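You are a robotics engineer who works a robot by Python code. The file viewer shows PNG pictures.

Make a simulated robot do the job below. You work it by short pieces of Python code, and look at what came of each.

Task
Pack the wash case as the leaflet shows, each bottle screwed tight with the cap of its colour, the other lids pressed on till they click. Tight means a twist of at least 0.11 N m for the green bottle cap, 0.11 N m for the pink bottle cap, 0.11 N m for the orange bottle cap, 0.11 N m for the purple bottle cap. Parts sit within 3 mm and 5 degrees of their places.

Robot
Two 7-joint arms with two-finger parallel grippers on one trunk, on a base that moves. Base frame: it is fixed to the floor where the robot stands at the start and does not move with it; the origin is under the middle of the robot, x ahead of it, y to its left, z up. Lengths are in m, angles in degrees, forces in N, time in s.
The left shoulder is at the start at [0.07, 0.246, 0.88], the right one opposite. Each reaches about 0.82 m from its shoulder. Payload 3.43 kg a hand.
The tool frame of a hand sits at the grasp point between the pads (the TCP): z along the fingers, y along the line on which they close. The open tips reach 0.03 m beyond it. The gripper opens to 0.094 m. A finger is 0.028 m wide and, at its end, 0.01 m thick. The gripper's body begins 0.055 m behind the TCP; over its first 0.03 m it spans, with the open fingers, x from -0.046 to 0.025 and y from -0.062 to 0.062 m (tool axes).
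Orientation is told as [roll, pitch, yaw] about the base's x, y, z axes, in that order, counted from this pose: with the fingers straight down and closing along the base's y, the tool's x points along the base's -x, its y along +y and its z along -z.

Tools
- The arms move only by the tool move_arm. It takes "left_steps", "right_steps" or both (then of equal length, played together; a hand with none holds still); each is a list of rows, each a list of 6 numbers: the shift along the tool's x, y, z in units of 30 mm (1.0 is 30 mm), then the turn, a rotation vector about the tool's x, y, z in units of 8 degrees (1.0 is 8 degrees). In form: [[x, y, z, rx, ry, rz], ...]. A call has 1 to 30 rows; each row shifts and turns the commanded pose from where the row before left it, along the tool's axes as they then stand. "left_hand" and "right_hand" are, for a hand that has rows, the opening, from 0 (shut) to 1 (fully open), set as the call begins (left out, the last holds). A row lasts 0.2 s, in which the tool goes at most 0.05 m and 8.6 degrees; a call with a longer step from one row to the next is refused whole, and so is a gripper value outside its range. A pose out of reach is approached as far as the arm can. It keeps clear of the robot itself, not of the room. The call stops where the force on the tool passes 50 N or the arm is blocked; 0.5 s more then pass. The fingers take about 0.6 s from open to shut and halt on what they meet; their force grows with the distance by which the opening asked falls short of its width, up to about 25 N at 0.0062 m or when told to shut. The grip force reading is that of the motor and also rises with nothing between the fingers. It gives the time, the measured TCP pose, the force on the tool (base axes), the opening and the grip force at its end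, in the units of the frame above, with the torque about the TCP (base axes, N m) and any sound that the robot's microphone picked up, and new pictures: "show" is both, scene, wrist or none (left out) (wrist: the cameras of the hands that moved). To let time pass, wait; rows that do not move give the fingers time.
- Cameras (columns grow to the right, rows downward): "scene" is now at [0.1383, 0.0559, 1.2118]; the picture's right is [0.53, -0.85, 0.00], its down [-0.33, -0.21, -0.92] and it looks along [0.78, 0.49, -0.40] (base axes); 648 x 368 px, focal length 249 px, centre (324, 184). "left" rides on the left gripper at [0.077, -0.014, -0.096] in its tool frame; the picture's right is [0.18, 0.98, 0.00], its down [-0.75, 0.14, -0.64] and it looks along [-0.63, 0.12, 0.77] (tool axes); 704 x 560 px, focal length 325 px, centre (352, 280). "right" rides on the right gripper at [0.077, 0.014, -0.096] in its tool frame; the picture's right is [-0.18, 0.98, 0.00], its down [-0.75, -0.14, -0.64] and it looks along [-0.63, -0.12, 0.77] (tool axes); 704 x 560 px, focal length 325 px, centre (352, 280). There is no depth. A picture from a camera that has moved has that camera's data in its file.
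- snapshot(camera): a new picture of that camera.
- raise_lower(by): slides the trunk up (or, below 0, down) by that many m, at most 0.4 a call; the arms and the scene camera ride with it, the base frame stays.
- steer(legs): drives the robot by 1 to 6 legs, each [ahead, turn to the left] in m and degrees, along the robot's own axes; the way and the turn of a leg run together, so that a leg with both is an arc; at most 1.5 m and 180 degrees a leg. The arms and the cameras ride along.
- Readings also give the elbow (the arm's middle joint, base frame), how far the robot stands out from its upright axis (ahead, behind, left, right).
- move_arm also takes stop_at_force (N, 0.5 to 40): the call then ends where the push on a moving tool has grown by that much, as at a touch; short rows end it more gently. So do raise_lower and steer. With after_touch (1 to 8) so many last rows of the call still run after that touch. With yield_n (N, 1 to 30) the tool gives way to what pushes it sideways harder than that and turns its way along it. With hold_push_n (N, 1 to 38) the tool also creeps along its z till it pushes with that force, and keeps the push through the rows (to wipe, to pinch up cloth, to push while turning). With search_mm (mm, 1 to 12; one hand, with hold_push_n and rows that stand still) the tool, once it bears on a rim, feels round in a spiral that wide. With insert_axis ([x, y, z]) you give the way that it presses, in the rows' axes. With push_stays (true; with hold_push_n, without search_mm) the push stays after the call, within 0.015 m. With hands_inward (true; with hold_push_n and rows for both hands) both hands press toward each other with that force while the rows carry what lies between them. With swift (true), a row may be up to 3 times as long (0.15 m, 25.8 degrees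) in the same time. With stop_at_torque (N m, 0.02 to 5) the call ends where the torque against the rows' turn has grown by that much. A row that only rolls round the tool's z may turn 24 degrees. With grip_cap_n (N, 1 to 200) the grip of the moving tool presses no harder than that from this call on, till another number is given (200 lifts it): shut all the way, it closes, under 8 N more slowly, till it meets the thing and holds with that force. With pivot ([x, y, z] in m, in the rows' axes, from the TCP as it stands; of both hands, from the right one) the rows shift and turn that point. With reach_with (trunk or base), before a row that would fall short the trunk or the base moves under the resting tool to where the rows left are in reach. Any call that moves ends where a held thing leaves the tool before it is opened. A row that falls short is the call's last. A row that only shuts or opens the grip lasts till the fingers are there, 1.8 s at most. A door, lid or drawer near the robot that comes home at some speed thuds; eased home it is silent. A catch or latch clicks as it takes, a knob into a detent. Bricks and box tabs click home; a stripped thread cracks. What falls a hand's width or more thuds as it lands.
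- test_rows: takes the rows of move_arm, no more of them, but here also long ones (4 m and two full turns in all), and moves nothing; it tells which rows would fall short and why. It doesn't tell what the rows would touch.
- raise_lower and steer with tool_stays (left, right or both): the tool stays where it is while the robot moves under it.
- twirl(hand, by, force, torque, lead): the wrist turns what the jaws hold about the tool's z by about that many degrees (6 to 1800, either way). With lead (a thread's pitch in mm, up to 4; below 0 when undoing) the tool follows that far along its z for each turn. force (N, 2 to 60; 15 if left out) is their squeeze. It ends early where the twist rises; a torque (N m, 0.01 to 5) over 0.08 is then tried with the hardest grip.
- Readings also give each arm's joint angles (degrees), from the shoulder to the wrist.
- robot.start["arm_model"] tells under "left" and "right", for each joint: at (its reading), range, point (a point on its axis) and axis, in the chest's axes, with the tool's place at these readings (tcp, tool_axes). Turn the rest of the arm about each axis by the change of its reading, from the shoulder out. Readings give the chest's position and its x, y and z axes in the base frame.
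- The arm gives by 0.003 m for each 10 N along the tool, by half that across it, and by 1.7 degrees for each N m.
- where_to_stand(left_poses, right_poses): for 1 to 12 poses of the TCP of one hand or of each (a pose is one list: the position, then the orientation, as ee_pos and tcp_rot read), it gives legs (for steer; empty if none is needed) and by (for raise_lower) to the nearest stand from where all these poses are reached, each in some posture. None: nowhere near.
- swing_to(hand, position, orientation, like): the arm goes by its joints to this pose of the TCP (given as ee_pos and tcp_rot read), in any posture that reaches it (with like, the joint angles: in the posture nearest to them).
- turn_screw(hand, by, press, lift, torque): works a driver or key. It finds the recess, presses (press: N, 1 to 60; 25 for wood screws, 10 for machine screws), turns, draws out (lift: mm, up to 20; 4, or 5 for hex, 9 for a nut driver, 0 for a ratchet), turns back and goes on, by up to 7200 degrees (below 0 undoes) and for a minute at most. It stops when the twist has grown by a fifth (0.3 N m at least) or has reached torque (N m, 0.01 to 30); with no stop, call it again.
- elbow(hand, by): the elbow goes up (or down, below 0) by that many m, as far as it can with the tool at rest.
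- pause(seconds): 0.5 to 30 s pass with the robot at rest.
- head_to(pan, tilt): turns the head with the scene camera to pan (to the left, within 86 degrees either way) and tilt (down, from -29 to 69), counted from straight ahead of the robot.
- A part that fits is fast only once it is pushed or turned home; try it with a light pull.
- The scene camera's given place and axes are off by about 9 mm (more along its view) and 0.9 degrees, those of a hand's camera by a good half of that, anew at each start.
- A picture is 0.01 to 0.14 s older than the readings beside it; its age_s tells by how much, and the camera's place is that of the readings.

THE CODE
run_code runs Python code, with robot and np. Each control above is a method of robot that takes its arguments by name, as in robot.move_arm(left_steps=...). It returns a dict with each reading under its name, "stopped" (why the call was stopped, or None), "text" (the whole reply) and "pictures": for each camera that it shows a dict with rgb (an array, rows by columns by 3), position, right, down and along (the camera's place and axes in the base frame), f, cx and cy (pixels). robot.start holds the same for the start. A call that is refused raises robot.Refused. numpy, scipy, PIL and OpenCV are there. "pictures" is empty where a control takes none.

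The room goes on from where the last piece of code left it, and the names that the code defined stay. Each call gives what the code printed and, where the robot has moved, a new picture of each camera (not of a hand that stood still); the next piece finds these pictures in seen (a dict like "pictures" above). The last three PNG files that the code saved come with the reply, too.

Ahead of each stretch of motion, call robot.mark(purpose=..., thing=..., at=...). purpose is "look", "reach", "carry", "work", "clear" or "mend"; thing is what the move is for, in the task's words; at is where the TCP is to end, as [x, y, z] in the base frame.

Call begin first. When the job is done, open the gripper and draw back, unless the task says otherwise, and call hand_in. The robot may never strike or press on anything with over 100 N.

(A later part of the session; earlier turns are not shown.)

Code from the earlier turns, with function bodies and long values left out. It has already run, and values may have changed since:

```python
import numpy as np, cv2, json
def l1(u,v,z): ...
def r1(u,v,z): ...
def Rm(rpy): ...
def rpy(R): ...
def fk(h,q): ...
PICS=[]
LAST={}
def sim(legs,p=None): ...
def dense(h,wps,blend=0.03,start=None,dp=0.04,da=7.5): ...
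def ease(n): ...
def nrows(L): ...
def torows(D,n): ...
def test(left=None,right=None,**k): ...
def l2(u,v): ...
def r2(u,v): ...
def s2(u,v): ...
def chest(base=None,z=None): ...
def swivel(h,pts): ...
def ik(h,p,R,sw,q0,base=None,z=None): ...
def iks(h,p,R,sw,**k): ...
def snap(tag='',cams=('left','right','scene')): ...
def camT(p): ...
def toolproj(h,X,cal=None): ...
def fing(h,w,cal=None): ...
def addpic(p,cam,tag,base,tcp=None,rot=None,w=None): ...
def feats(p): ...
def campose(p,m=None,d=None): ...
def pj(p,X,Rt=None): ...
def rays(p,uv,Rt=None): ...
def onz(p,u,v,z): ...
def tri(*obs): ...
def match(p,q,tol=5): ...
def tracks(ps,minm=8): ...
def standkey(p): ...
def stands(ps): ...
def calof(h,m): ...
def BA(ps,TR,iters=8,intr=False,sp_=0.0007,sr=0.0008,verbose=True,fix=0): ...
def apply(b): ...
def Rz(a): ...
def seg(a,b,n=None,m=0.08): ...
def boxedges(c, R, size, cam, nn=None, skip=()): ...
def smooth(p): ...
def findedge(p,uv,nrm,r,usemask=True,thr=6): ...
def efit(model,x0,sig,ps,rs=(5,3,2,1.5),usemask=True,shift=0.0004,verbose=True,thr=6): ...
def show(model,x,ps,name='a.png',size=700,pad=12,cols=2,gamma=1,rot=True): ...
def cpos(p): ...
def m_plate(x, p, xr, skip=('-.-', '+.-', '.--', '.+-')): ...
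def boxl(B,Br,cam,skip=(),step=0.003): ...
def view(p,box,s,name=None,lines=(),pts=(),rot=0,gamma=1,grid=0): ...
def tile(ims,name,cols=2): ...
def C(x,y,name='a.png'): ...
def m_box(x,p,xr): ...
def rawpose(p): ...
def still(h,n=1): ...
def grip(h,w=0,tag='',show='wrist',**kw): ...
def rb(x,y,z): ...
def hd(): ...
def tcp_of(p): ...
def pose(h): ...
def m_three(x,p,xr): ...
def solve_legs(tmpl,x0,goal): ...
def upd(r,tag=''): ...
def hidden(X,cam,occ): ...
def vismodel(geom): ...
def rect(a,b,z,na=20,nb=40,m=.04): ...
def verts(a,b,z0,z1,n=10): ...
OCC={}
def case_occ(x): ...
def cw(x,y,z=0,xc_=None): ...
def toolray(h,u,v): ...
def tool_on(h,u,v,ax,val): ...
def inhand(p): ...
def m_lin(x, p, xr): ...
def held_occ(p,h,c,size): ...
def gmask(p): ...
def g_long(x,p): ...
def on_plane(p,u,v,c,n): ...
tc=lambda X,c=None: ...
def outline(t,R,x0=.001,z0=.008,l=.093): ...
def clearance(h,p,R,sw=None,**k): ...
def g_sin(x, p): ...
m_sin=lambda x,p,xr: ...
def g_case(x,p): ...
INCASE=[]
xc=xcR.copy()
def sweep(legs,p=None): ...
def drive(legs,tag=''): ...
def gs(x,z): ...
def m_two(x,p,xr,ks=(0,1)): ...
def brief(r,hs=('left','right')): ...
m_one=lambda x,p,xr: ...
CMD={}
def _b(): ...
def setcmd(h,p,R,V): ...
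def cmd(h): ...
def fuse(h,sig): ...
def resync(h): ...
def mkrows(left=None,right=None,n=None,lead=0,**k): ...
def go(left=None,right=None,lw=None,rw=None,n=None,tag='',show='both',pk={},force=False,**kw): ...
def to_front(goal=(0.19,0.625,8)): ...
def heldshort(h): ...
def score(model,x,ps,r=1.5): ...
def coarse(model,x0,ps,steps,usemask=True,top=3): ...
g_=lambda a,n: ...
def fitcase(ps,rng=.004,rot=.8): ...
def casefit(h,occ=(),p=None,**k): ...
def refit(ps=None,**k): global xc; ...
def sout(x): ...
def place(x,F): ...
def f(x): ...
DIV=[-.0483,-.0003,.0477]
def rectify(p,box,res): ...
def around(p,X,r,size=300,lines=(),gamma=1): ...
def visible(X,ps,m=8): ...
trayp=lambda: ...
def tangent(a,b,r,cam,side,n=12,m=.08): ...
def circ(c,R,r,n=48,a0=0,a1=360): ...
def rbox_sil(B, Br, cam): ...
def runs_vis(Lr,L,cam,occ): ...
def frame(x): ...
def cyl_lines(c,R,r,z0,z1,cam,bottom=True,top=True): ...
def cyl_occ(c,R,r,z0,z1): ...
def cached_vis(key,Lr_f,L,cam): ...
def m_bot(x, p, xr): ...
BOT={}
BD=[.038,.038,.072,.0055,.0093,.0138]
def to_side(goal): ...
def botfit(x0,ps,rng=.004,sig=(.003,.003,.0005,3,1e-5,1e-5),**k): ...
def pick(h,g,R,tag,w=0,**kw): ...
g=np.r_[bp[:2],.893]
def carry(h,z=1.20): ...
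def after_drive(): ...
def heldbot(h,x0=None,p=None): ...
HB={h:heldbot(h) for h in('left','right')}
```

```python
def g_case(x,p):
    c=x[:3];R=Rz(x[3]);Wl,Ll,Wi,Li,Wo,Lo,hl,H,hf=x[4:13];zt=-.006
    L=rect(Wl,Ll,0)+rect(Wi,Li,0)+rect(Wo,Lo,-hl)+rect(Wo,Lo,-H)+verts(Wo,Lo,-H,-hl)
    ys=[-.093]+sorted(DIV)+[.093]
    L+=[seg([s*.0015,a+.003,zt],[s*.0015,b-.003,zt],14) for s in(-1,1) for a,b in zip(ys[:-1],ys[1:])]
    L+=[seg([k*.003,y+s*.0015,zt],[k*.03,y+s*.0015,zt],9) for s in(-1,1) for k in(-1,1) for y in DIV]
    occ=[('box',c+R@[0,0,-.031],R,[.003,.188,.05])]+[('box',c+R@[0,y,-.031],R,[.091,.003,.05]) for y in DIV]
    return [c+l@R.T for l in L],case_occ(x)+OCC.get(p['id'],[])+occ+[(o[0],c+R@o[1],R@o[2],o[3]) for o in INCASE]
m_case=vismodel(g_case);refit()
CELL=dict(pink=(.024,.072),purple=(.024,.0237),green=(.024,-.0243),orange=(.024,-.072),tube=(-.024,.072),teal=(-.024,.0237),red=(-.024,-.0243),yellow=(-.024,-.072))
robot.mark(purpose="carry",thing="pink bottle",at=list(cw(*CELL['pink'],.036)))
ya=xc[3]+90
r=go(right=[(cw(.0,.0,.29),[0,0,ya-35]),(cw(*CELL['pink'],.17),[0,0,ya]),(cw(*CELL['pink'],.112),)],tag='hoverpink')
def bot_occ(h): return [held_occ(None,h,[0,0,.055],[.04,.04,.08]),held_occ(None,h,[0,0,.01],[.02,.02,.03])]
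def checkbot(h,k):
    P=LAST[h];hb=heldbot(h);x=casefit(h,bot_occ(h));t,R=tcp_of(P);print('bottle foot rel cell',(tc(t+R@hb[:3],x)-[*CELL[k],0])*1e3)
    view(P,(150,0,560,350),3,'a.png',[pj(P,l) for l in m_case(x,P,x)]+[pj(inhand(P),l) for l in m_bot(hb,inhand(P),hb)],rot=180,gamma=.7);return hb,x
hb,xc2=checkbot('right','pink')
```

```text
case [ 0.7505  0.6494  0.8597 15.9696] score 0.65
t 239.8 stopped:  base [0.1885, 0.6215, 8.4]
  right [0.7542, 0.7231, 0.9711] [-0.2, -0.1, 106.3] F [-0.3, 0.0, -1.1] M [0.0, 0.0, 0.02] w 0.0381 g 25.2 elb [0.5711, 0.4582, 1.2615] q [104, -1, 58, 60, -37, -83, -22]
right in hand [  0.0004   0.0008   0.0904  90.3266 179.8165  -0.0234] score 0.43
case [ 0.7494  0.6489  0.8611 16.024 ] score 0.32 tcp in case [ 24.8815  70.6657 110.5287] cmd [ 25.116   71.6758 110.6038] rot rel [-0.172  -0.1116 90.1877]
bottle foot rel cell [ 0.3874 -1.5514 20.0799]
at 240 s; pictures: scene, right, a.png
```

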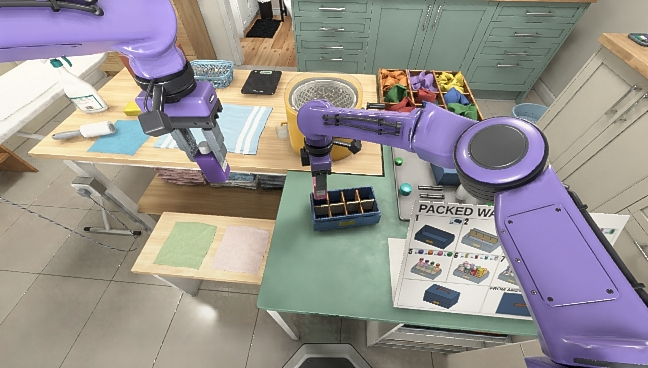

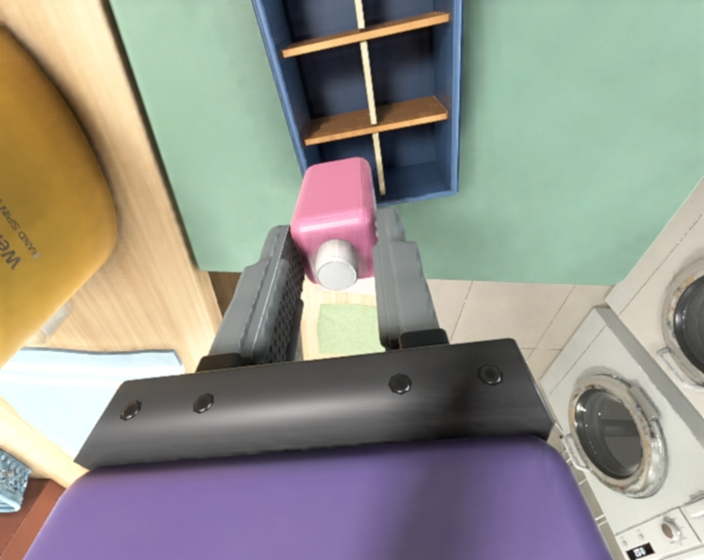

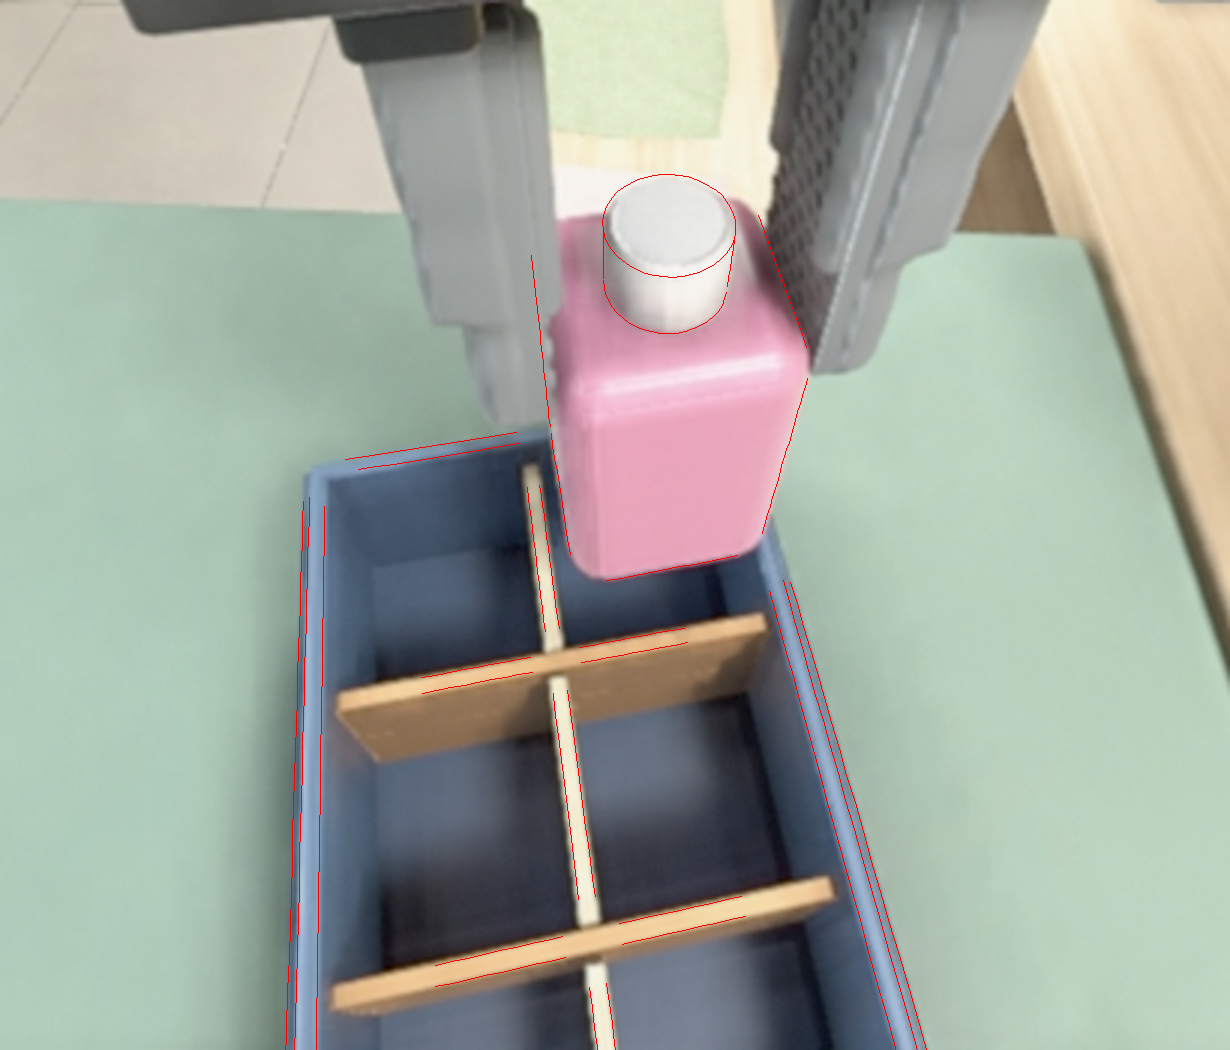

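```python
def mix(a,b): x=a.copy();x[:4]=(a[:4]+b[:4])/2;return x
xm=mix(xc,xc2);tg=cw(*CELL['pink'],0,xm)-Rm([0,0,ya])@[-.0005,0,0]
r=go(right=[(tg+[0,0,.10],[0,0,xm[3]+90]),(tg+[0,0,.031],)],tag='inspink',stop_at_force=4,pk=dict(dp=.006,blend=0))
hb,xc2=checkbot('right','pink')
```

```text
t 243.8 stopped: stopped in row 15 (right hand): the force on the tool changed by as much as was asked; the base [0.1885, 0.6215, 8.4]
  right [0.7532, 0.7254, 0.8955] [-0.1, -0.1, 106.1] F [1.2, 0.4, -1.9] M [-0.03, 0.04, -0.02] w 0.0381 g 24.9 elb [0.5763, 0.4722, 1.2202] q [96, -4, 54, 56, -41, -76, -26]
right in hand [  0.0002  -0.0008   0.0949  89.2694 179.7707   2.1955] score 0.35
case [ 0.7498  0.6489  0.8597 15.7526] score 0.31 tcp in case [24.2442 72.5151 36.2864] cmd [24.1552 72.3182 36.2815] rot rel [-0.0908 -0.0991 90.3588]
bottle foot rel cell [  1.1948   0.515  -58.6458]
at 244 s; pictures: scene, right, a.png
```

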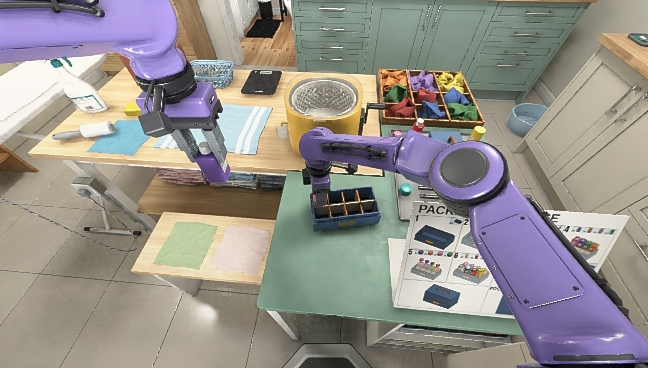

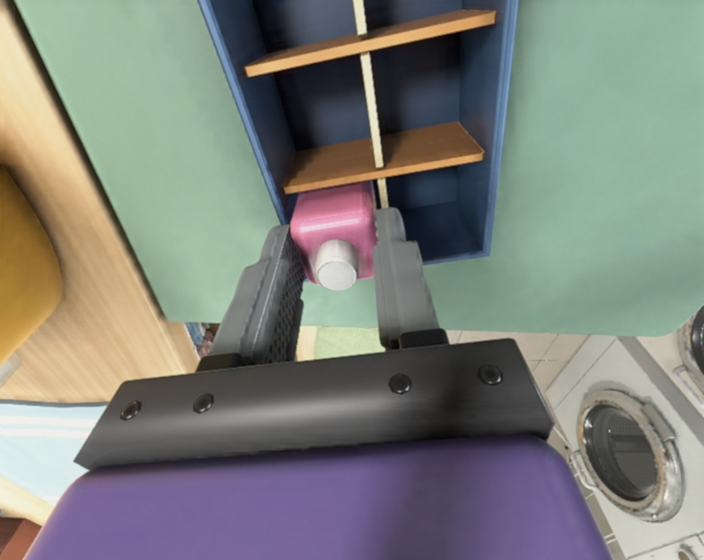

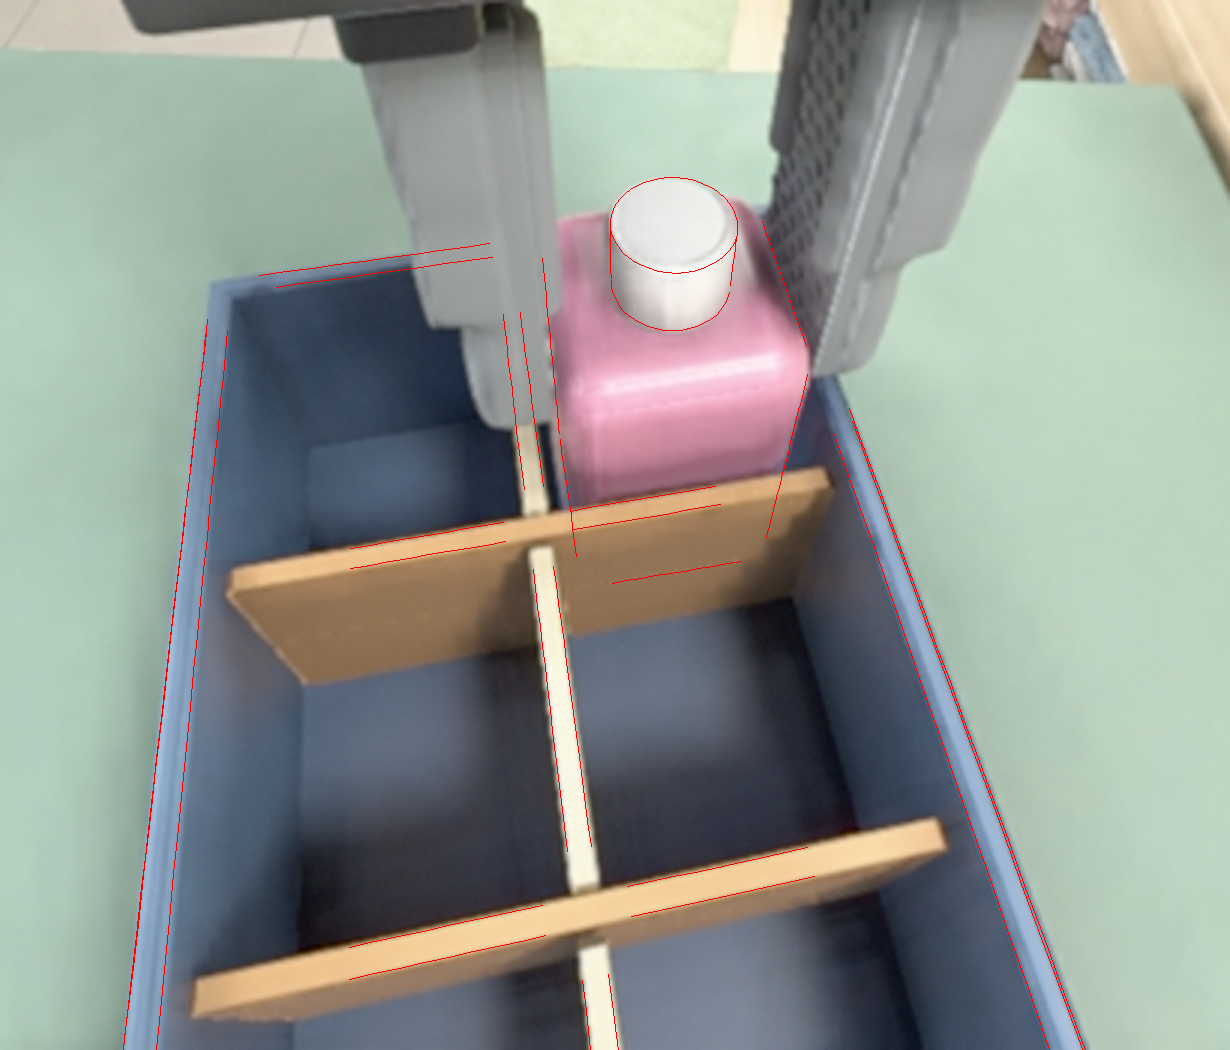

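```python
def incase_bot(k,yaw=0):
    INCASE.append(('box',np.array([*CELL[k],-.0555+.036]),Rz(yaw),[.038,.038,.072]));INCASE.append(('cyl',np.array([*CELL[k],-.0555+.08]),np.eye(3),(.0095,.016)))
incase_bot('pink');m_case=vismodel(g_case)
robot.mark(purpose="clear",thing="pink bottle",at=list(carry('right')[0]))
r=grip('right',0.056,'relpink',show='none')
robot.mark(purpose="carry",thing="purple bottle",at=list(cw(*CELL['purple'],.032)))
t,R=cmd('right');ya=xc[3]-90
r=go([(cw(.0,.10,.26),[0,0,ya+25]),(cw(*CELL['purple'],.18),[0,0,ya]),(cw(*CELL['purple'],.135),)],[(t+[0,0,.07],),(cw(0,-.02,.28),[0,0,50]),carry('right')],pk=dict(lead=-9),tag='hoverpurple')
hb,xc2=checkbot('left','purple')
```

```text
t 244.4 stopped:  base [0.1885, 0.6215, 8.4]
  right [0.7522, 0.7263, 0.896] [-0.2, -0.1, 106.1] F [-0.5, 0.0, 0.4] M [-0.01, 0.0, 0.03] w 0.0566 g 0.0 elb [0.5763, 0.4722, 1.2202] q [96, -4, 54, 56, -41, -76, -26]
  extra {'right_mean force': [0.13, 0.35, -0.13]}
t 249.6 stopped:  base [0.1885, 0.6215, 8.4]
  left [0.7667, 0.6772, 0.9931] [0.3, 0.2, -74.1] F [0.0, 0.2, -1.6] M [-0.01, -0.03, 0.01] w 0.0385 g 24.4 elb [0.5033, 0.8602, 1.2828] q [109, -7, 49, 56, -24, -82, -11]
  right [0.6625, 0.4905, 1.2] [-0.1, 0.2, 8.3] F [0.3, -0.4, 0.3] M [0.0, 0.01, 0.01] w 0.0566 g 0.0 elb [0.4126, 0.2691, 1.4448] q [163, 30, 32, 106, -9, -91, 63]
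left in hand [  0.0002  -0.0003   0.0919  90.2088 180.4037  -0.0022] score 0.55
case [ 0.7501  0.6494  0.8586 15.9163] score 0.57 tcp in case [ 24.0296  21.9534 133.6058] cmd [ 24.2397  23.1162 135.3266] rot rel [  0.2722   0.2484 -89.9833]
bottle foot rel cell [ 0.153  -1.1011 41.6744]
at 250 s; pictures: scene, right, left, a.png
```

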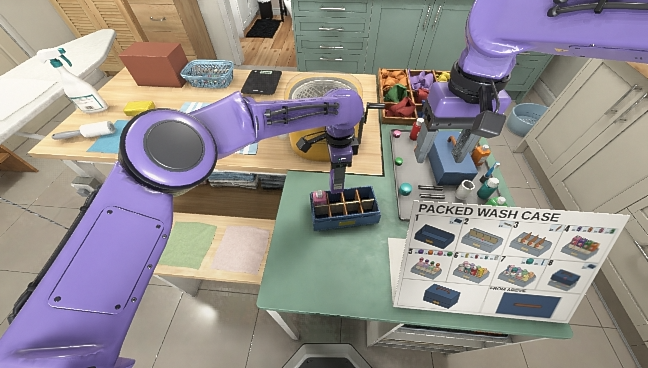

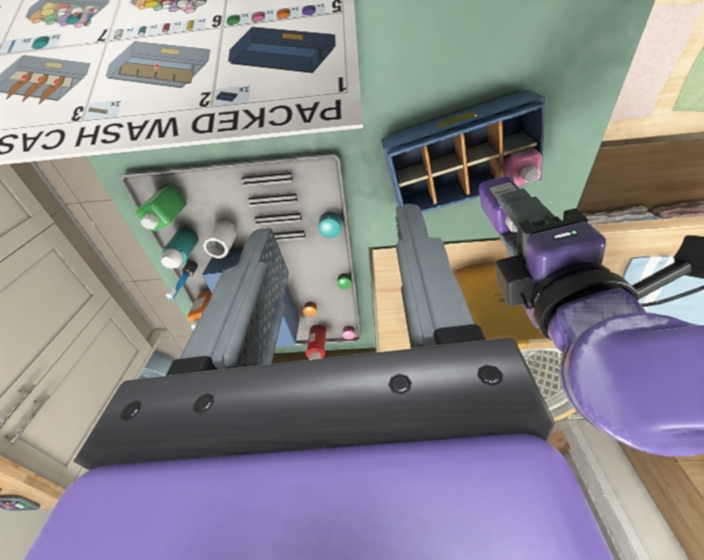

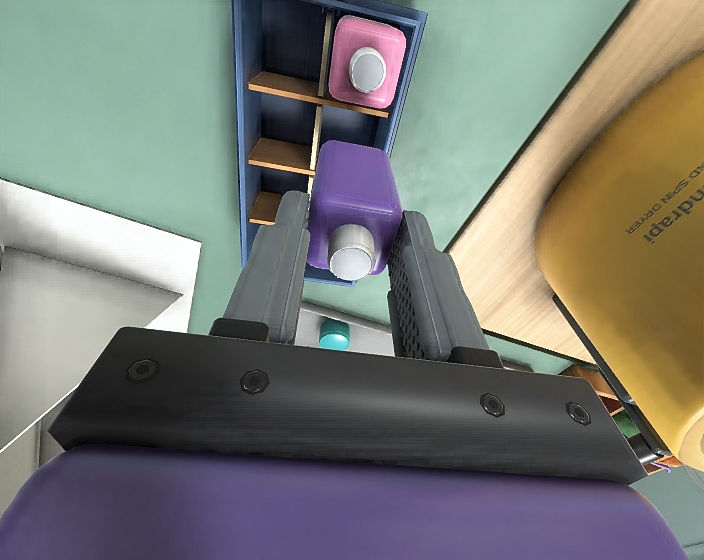

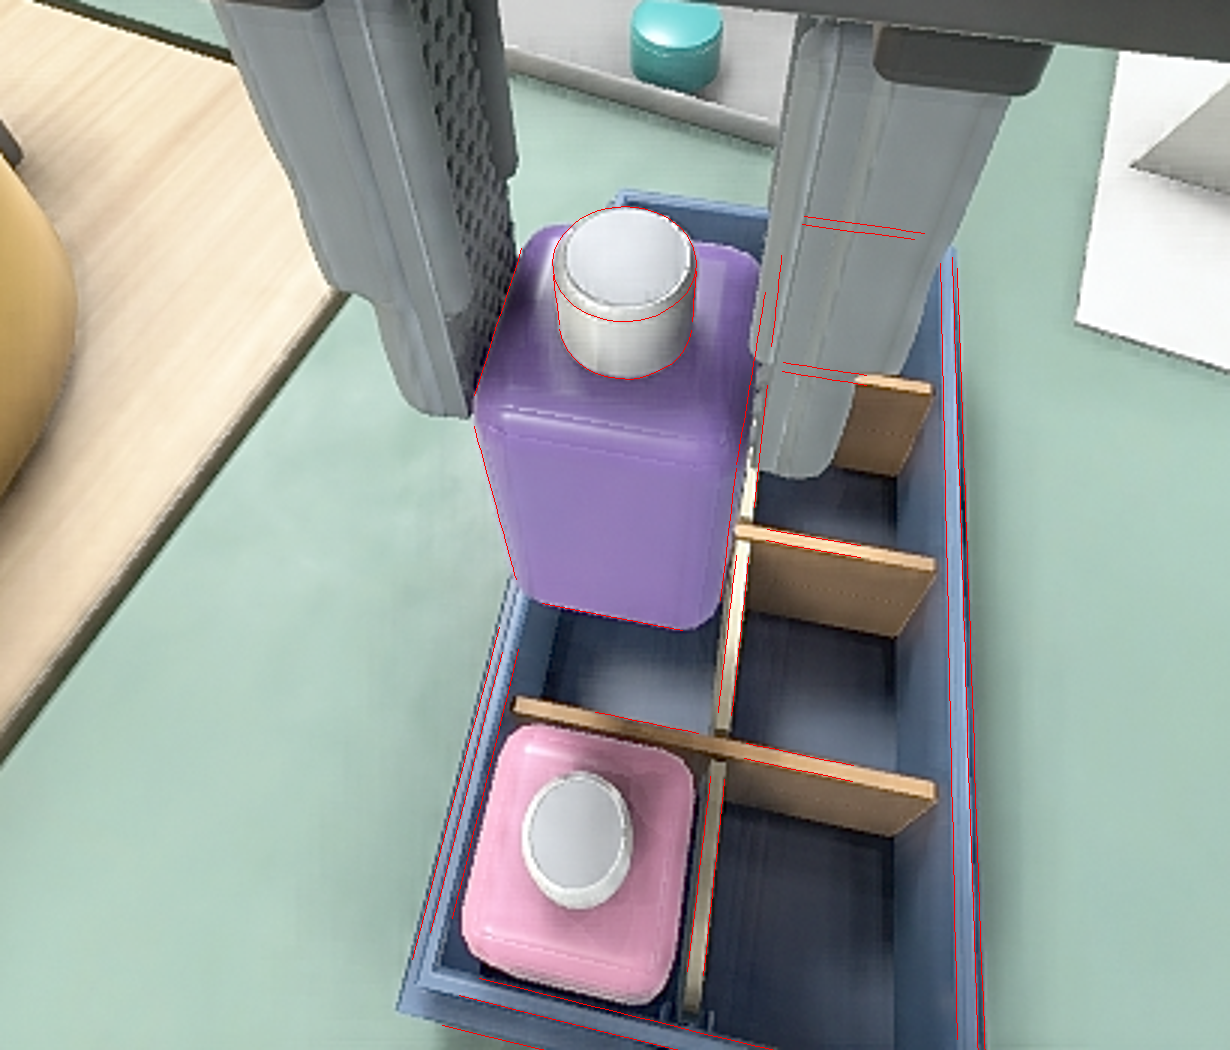

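```python
def lower(h,k,ya,ztop,zend,dx=0,tag=''):
    xm=mix(xc,xc2);tg=cw(*CELL[k],0,xm)-Rm([0,0,ya])@[dx,0,0]
    return go(**{h:[(tg+[0,0,ztop],[0,0,ya-xc[3]+xm[3]]),(tg+[0,0,zend],)]},tag='ins'+k,stop_at_force=4,pk=dict(dp=.006,blend=0))
r=lower('left','purple',ya,.12,.030)
xc2=casefit('left',bot_occ('left'))
```

```text
t 254.6 stopped: stopped in row 20 (left hand): the force on the tool changed by as much as was asked; the  base [0.1885, 0.6215, 8.4]
  left [0.7669, 0.6796, 0.8969] [0.0, -0.2, -74.0] F [1.0, 1.0, -0.7] M [0.03, -0.01, 0.0] w 0.0385 g 25.2 elb [0.5111, 0.8531, 1.2285] q [98, -9, 45, 51, -30, -73, -15]
case [ 0.7501  0.6489  0.8595 16.081 ] score 0.34 tcp in case [24.552  24.119  37.4705] cmd [24.3951 24.051  37.5066] rot rel [ -0.0584  -0.1688 -90.0668]
at 255 s; pictures: scene, left
```

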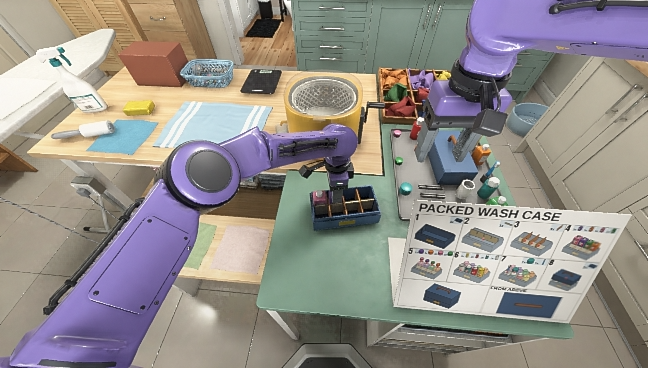

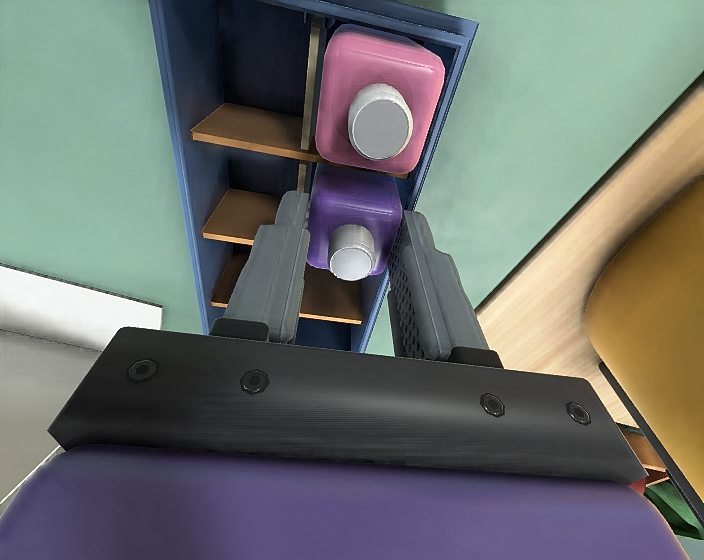

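```python
incase_bot('purple');m_case=vismodel(g_case)
robot.mark(purpose="clear",thing="purple bottle",at=list(carry('left')[0]))
r=grip('left',0.058,'relpurple',show='none')
t,R=cmd('left')
r=go([(t+[0,0,.08],),carry('left')],tag='after',show='wrist');snap('after',['right'])
view(LAST['left'],(15,65,245,195),5,'b.png',rot=180,gamma=.7)
b=BOT['green'];ya=b[3]+90
print(clearance('left',[*b[:2],.891],[0,0,ya],base=(1.0,-.235,95)))
robot.mark(purpose="reach",thing="green bottle",at=[*b[:2],.891])
r=to_side((1.0,-.237,95));after_drive()
r=go([(np.r_[b[:2]+[0,.0],1.12],[0,0,ya-4]),(np.r_[b[:2],1.02],[0,0,ya]),(np.r_[b[:2],.945],)],tag='pregreen')
P=LAST['left'];bp=botfit(np.r_[b[:2],.8053,b[3:6]],[P]);show(m_bot,bp,[P],size=500);print(cmd('left')[0],pose('left')[0])
```

```text
t 255.4 stopped:  base [0.1885, 0.6215, 8.4]
  left [0.7662, 0.6779, 0.8968] [0.0, -0.2, -74.0] F [0.0, -0.3, -0.6] M [0.0, -0.02, 0.01] w 0.0583 g 0.0 elb [0.5129, 0.851, 1.2264] q [98, -9, 45, 51, -30, -73, -15]
  extra {'left_mean force': [-0.01, -0.32, -0.22]}
t 259.0 stopped:  base [0.1885, 0.6216, 8.4]
  left [0.6033, 0.9048, 1.2] [0.0, 0.2, 8.4] F [0.8, 0.2, -0.7] M [0.0, -0.02, 0.0] w 0.0583 g 0.1 elb [0.2887, 0.993, 1.4633] q [169, 24, 21, 107, -2, -86, 52]
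(np.float64(0.071), 'hand', 29, array([126.,  15.,  24., 111., -48., -39.,  84.]), np.float64(0.0))
legs [[0.0, -134.4], [0.33, 36.0], [0.309, 0.0], [0.562, 98.0], [0.159, 0.0]] clear 0.329 [0.455 0.815] ymin -0.325 boiler 0.056
t 274.4 stopped:  base [0.6169, -0.2945, 7.5]
  extra {'cut short': 'leg 4'}
['cut short: leg 4']
legs [[0.387, 2.072], [0.0, 85.428]] clear 0.306 [1.05  0.065] ymin -0.292 boiler 0.908
t 280.9 stopped:  base [0.9915, -0.236, 96.5]
t 283.2 stopped:  base [0.9915, -0.236, 96.5]
  left [0.8058, 0.1921, 0.9467] [0.2, 0.2, 112.6] F [-0.2, -0.2, 0.7] M [0.03, 0.02, -0.02] w 0.0583 g 0.1 elb [0.7187, 0.0175, 1.406] q [139, 2, 19, 112, -17, -37, 62]
bottle [ 0.8045  0.1932  0.8055 20.4766 -0.     -0.    ] score 0.68
[0.8046 0.1933 0.9452] [0.8057 0.1927 0.9458]
at 283 s; pictures: scene, right, left, b.png, a.png
```

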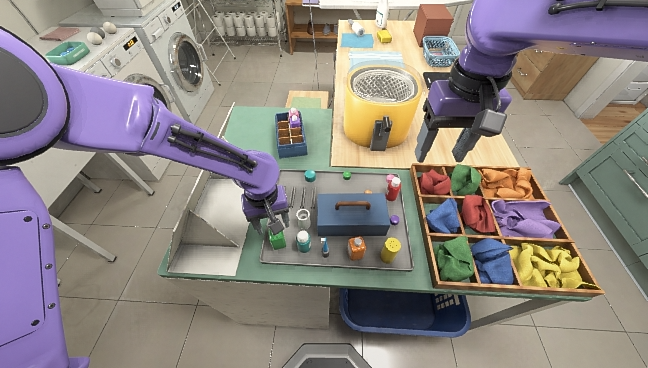

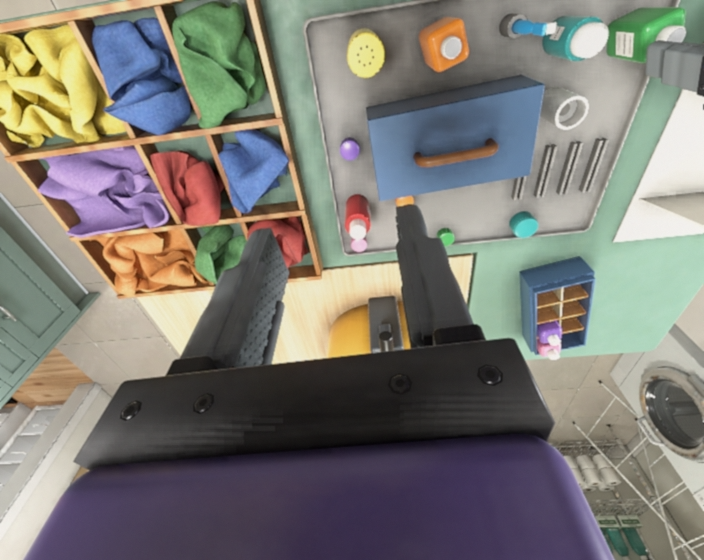

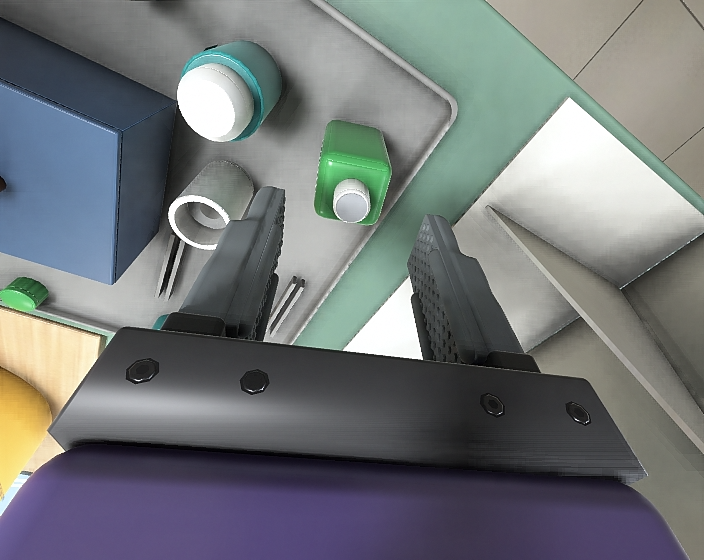

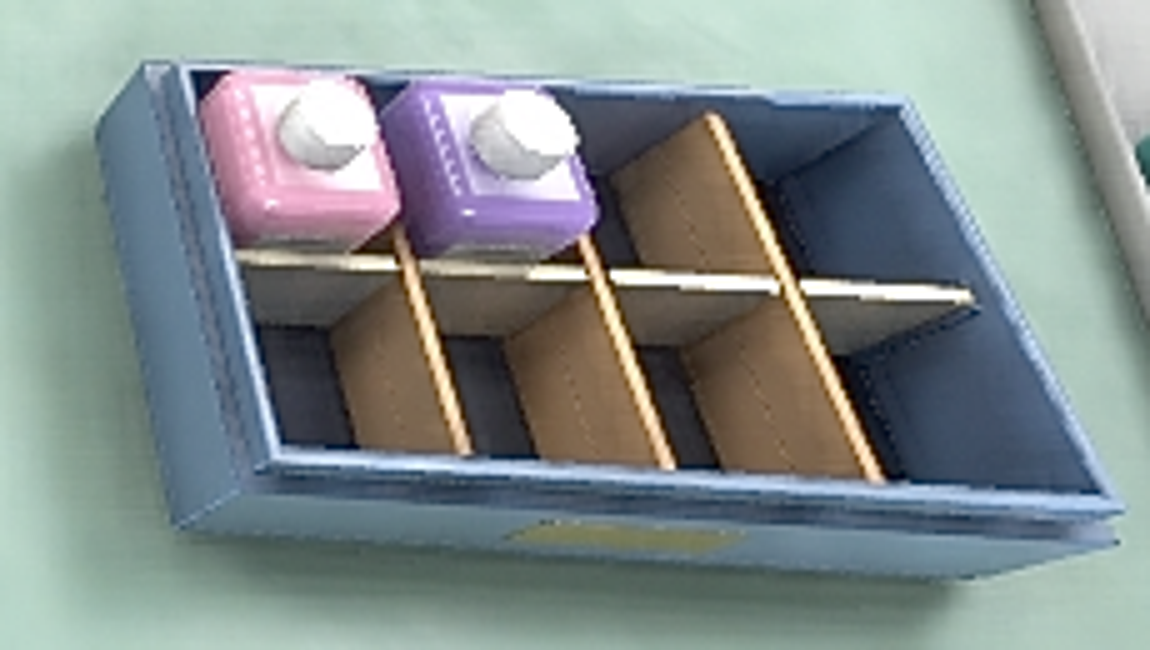

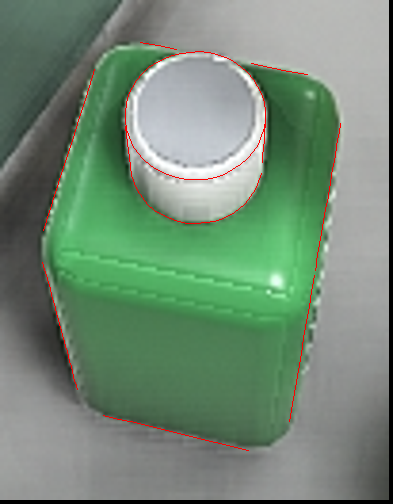

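```python
g=np.r_[bp[:2],.8915];r=pick('left',g,[0,0,111.6],'green')
b=BOT['orange'];ya=b[3]-90
robot.mark(purpose="reach",thing="orange bottle",at=[*b[:2],.8915])
r=go([(g+[0,0,.12],),(g+[0,0,.28],[0,0,105]),carry('left')],[(np.r_[b[:2]+[.02,0],1.10],[0,0,ya-3]),(np.r_[b[:2],1.02],[0,0,ya]),(np.r_[b[:2],.945],)],tag='preorange',pk=dict(lead=4))
P=LAST['right'];bp=botfit(np.r_[b[:2],.8053,b[3:6]],[P]);show(m_bot,bp,[P],size=500);print(cmd('right')[0],pose('right')[0])
```

```text
t 284.4 stopped:  base [0.9915, -0.236, 96.5]
  left [0.8041, 0.1924, 0.8921] [0.1, -0.1, 111.7] F [-0.6, 0.1, -0.5] M [0.03, -0.01, 0.0] w 0.0583 g 0.1 elb [0.7329, 0.0455, 1.3748] q [131, -2, 16, 110, -20, -29, 60]
t 286.2 stopped:  base [0.9915, -0.236, 96.5]
  left [0.8049, 0.1931, 0.8907] [0.1, -0.1, 111.7] F [-0.3, 0.0, 0.8] M [0.02, 0.0, -0.02] w 0.0385 g 24.9 elb [0.7283, 0.0451, 1.3733] q [131, -2, 16, 109, -20, -29, 60]
  extra {'left_mean force': [-0.14, -0.15, 0.18]}
t 289.6 stopped:  base [0.9915, -0.236, 96.5]
  left [0.7215, 0.1894, 1.2] [-0.1, 0.1, 96.3] F [0.6, 0.8, -0.3] M [-0.02, 0.01, 0.02] w 0.0385 g 24.3 elb [0.6223, -0.1221, 1.4601] q [168, 24, 21, 106, -2, -87, 52]
  right [1.0288, 0.1849, 0.9458] [-0.2, 0.2, 110.2] F [0.0, -0.3, 0.6] M [-0.03, 0.02, 0.02] w 0.0566 g 0.1 elb [1.2328, 0.0893, 1.3884] q [134, 8, 34, 115, -39, -45, 62]
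bottle [  1.0273   0.1854   0.8053 201.4111  -0.       0.    ] score 0.64
[1.0277 0.1862 0.9452] [1.0282 0.1849 0.9459]
at 290 s; pictures: scene, right, left, a.png
```

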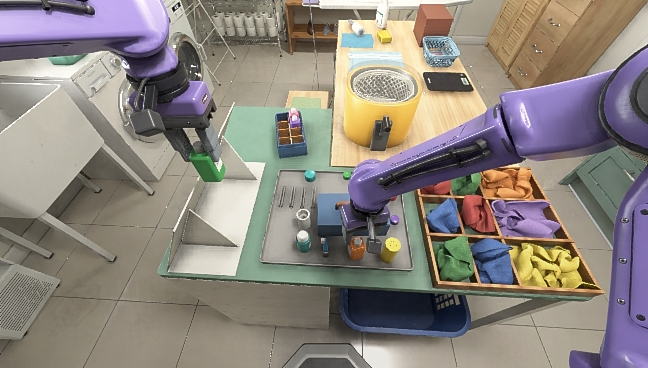

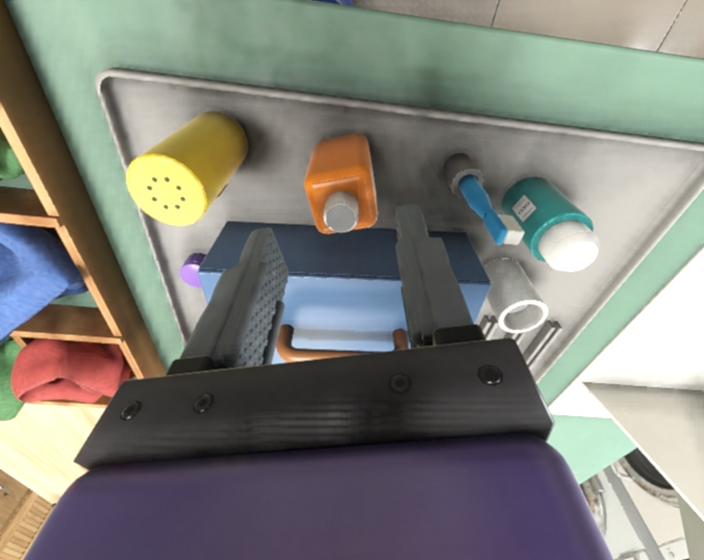

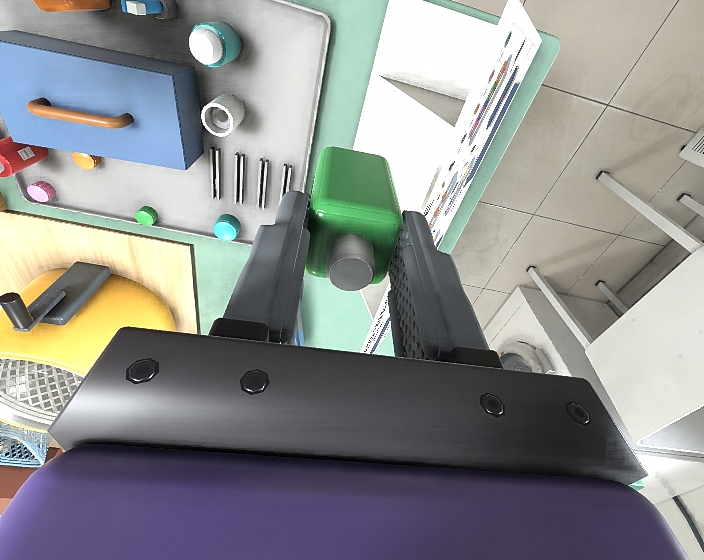

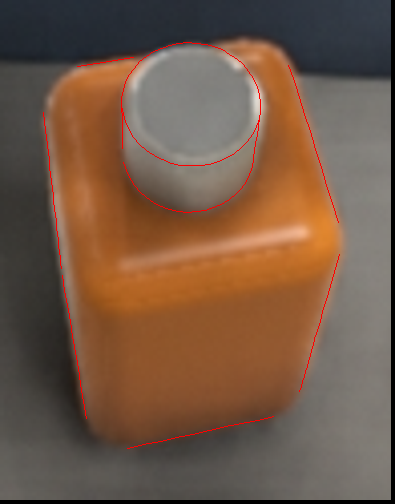

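```python
g=np.r_[bp[:2],.8915];r=pick('right',g,[0,0,110.8],'orange')
robot.mark(purpose="carry",thing="orange bottle and green bottle",at=list(cw(*CELL['orange'],.032)))
r=go(right=[(g+[0,0,.12],),(g+[.03,.01,.26],[0,0,103]),carry('right')],tag='carryorange',show='wrist')
r=to_front((.19,.63,8));after_drive();refit()
ya=xc[3]+90
for sw in(40,55,70): print(clearance('right',cw(*CELL['orange'],.03),[0,0,ya],sw))
r=go(right=[(cw(.0,-.08,.30),[0,0,ya-35]),(cw(*CELL['orange'],.19),[0,0,ya]),(cw(*CELL['orange'],.115),)],tag='hoverorange')
hb,xc2=checkbot('right','orange');print(clearance('right',cw(*CELL['orange'],.03),[0,0,ya]))
```

```text
t 290.9 stopped:  base [0.9915, -0.236, 96.5]
  right [1.0275, 0.1839, 0.8921] [-0.1, 0.2, 110.6] F [-0.3, -1.1, 0.2] M [-0.03, 0.03, 0.0] w 0.0566 g 0.1 elb [1.2096, 0.1093, 1.3571] q [126, 4, 30, 112, -46, -38, 63]
t 291.8 stopped:  base [0.9915, -0.236, 96.5]
  right [1.0275, 0.1841, 0.8921] [0.0, 0.2, 110.8] F [0.3, 0.2, -0.1] M [-0.02, 0.0, 0.01] w 0.0383 g 25.1 elb [1.2096, 0.1093, 1.3571] q [126, 4, 30, 112, -46, -38, 63]
  extra {'right_mean force': [0.1, 0.03, 0.39]}
t 294.5 stopped:  base [0.9915, -0.236, 96.5]
  right [1.1405, 0.2367, 1.1979] [0.4, 0.0, 96.7] F [-0.5, -0.9, -1.7] M [0.01, 0.01, 0.01] w 0.0383 g 25.2 elb [1.3519, -0.0215, 1.443] q [162, 30, 31, 105, -9, -91, 62]
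legs [[0.0, 93.499], [0.55, 0.0], [0.52, -99.999], [0.438, 0.0]] clear 0.307 [1.05  0.065] ymin -0.336 boiler 0.051
t 308.7 stopped:  base [0.0897, 0.3825, 90.3]
  extra {'cut short': 'leg 3'}
['cut short: leg 3']
legs [[0.131, 0.0], [0.168, -82.3]] clear 0.323 [0.455 0.815] ymin 0.389 boiler 0.754
t 314.1 stopped:  base [0.1865, 0.6325, 7.4]
case [ 0.7507  0.6501  0.8595 16.0797] score 0.74
(np.float64(0.06), 'fore', 40, array([105.,   9.,  38.,  67., -33., -64., -44.]), np.float64(0.0))
(np.float64(0.05), 'fore', 55, array([ 99.,  15.,  51.,  67., -45., -72., -37.]), np.float64(0.0))
(np.float64(0.037), 'fore', 70, array([ 91.,  20.,  66.,  67., -56., -81., -31.]), np.float64(0.0))
t 317.9 stopped:  base [0.1865, 0.6325, 7.4]
  right [0.7943, 0.5883, 0.9732] [-0.1, -0.1, 105.9] F [0.2, 0.8, -0.7] M [0.0, 0.0, 0.02] w 0.0383 g 24.6 elb [0.5674, 0.3591, 1.267] q [106, 19, 56, 71, -41, -82, -32]
right in hand [ -0.0031  -0.0009   0.0906  90.0463 179.9041   0.9215] score 0.44
case [ 0.7496  0.649   0.8608 16.0366] score 0.45 tcp in case [ 25.942  -70.9617 112.4095] cmd [ 25.528  -71.1675 113.3129] rot rel [-0.0434 -0.1189 89.8898]
bottle foot rel cell [ 2.9627  4.3044 21.7967]
(np.float64(0.047), 'fore', 58, array([ 97.,  16.,  55.,  66., -48., -74., -35.]), np.float64(0.0))
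at 318 s; pictures: scene, right, left, a.png
```

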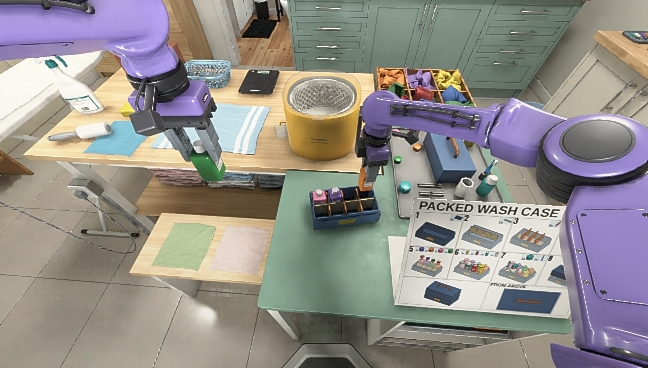

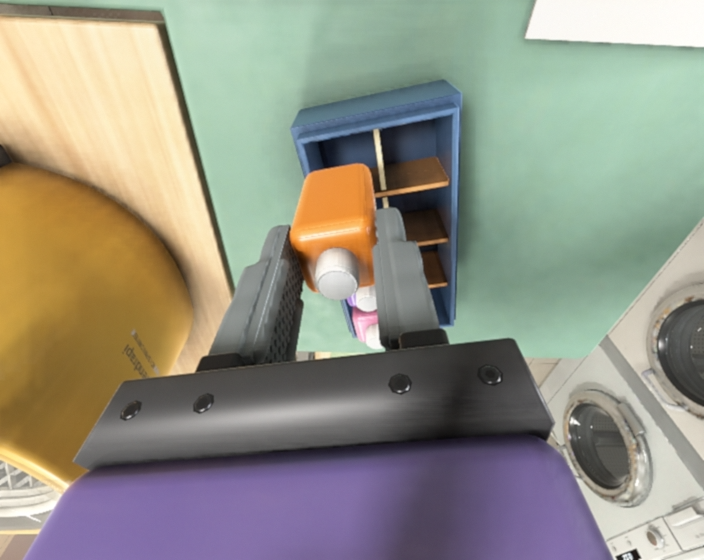

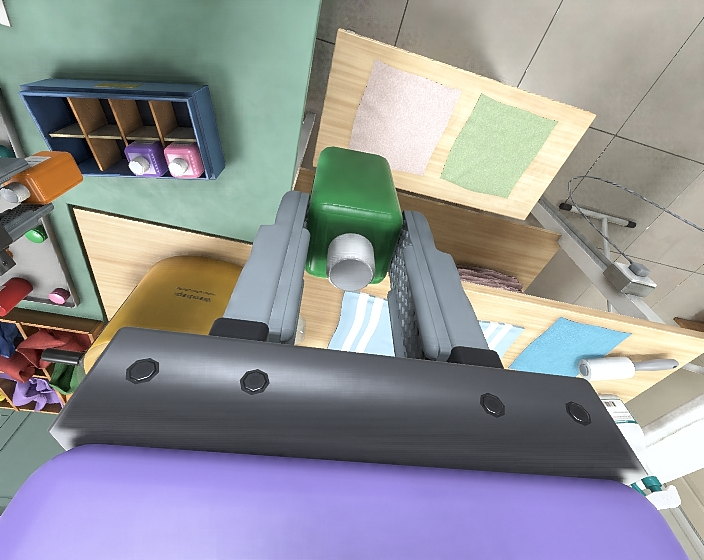

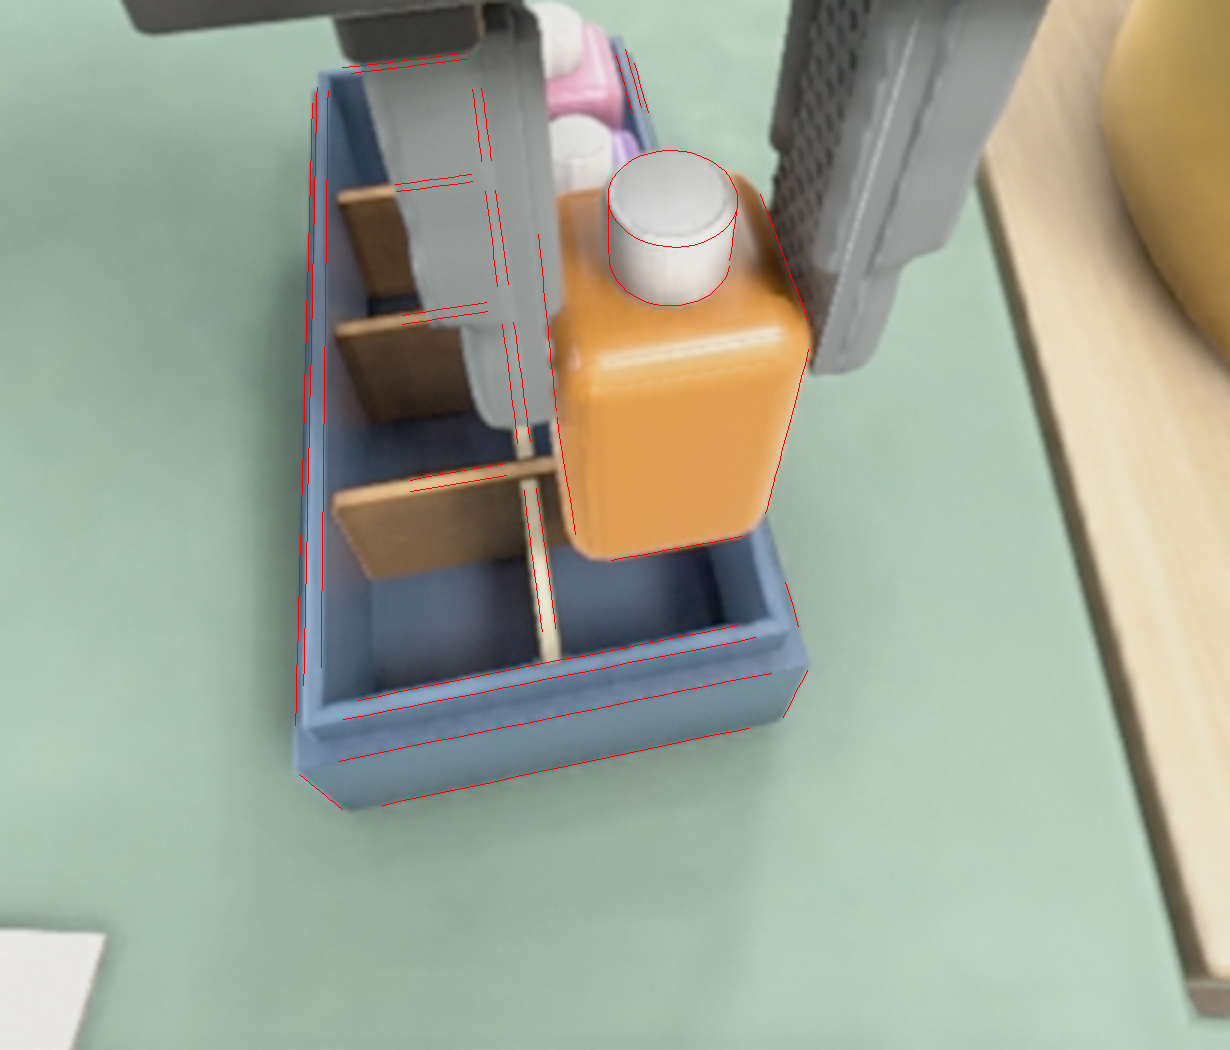

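```python
def bytag(c,t): return [p for p in PICS if p['cam']==c and p['tag']==t][-1]
Pg=bytag('right','griporange');t,R=tcp_of(Pg);print('at grasp by kinematics',R.T@(bp[:3]-t));heldbot('right',p=Pg);heldbot('right',p=bytag('right','carryorange'));heldbot('right',p=bytag('right','stand'))
tile([view(p,(280,145,400,305),4,grid=10) for p in(Pg,bytag('right','stand'),LAST['right'])],'a.png',3)
```

```text
at grasp by kinematics [-0.0013 -0.0007  0.0869]
right in hand [ -0.0025   0.0005   0.0874  89.1616 179.6764  -0.5394] score 0.49
right in hand [ -0.0029  -0.0006   0.0881  90.291  180.5209  -0.6568] score 0.44
right in hand [ -0.003   -0.0001   0.0881  89.7682 180.1306  -0.6455] score 0.53
at 318 s; pictures: a.png
```

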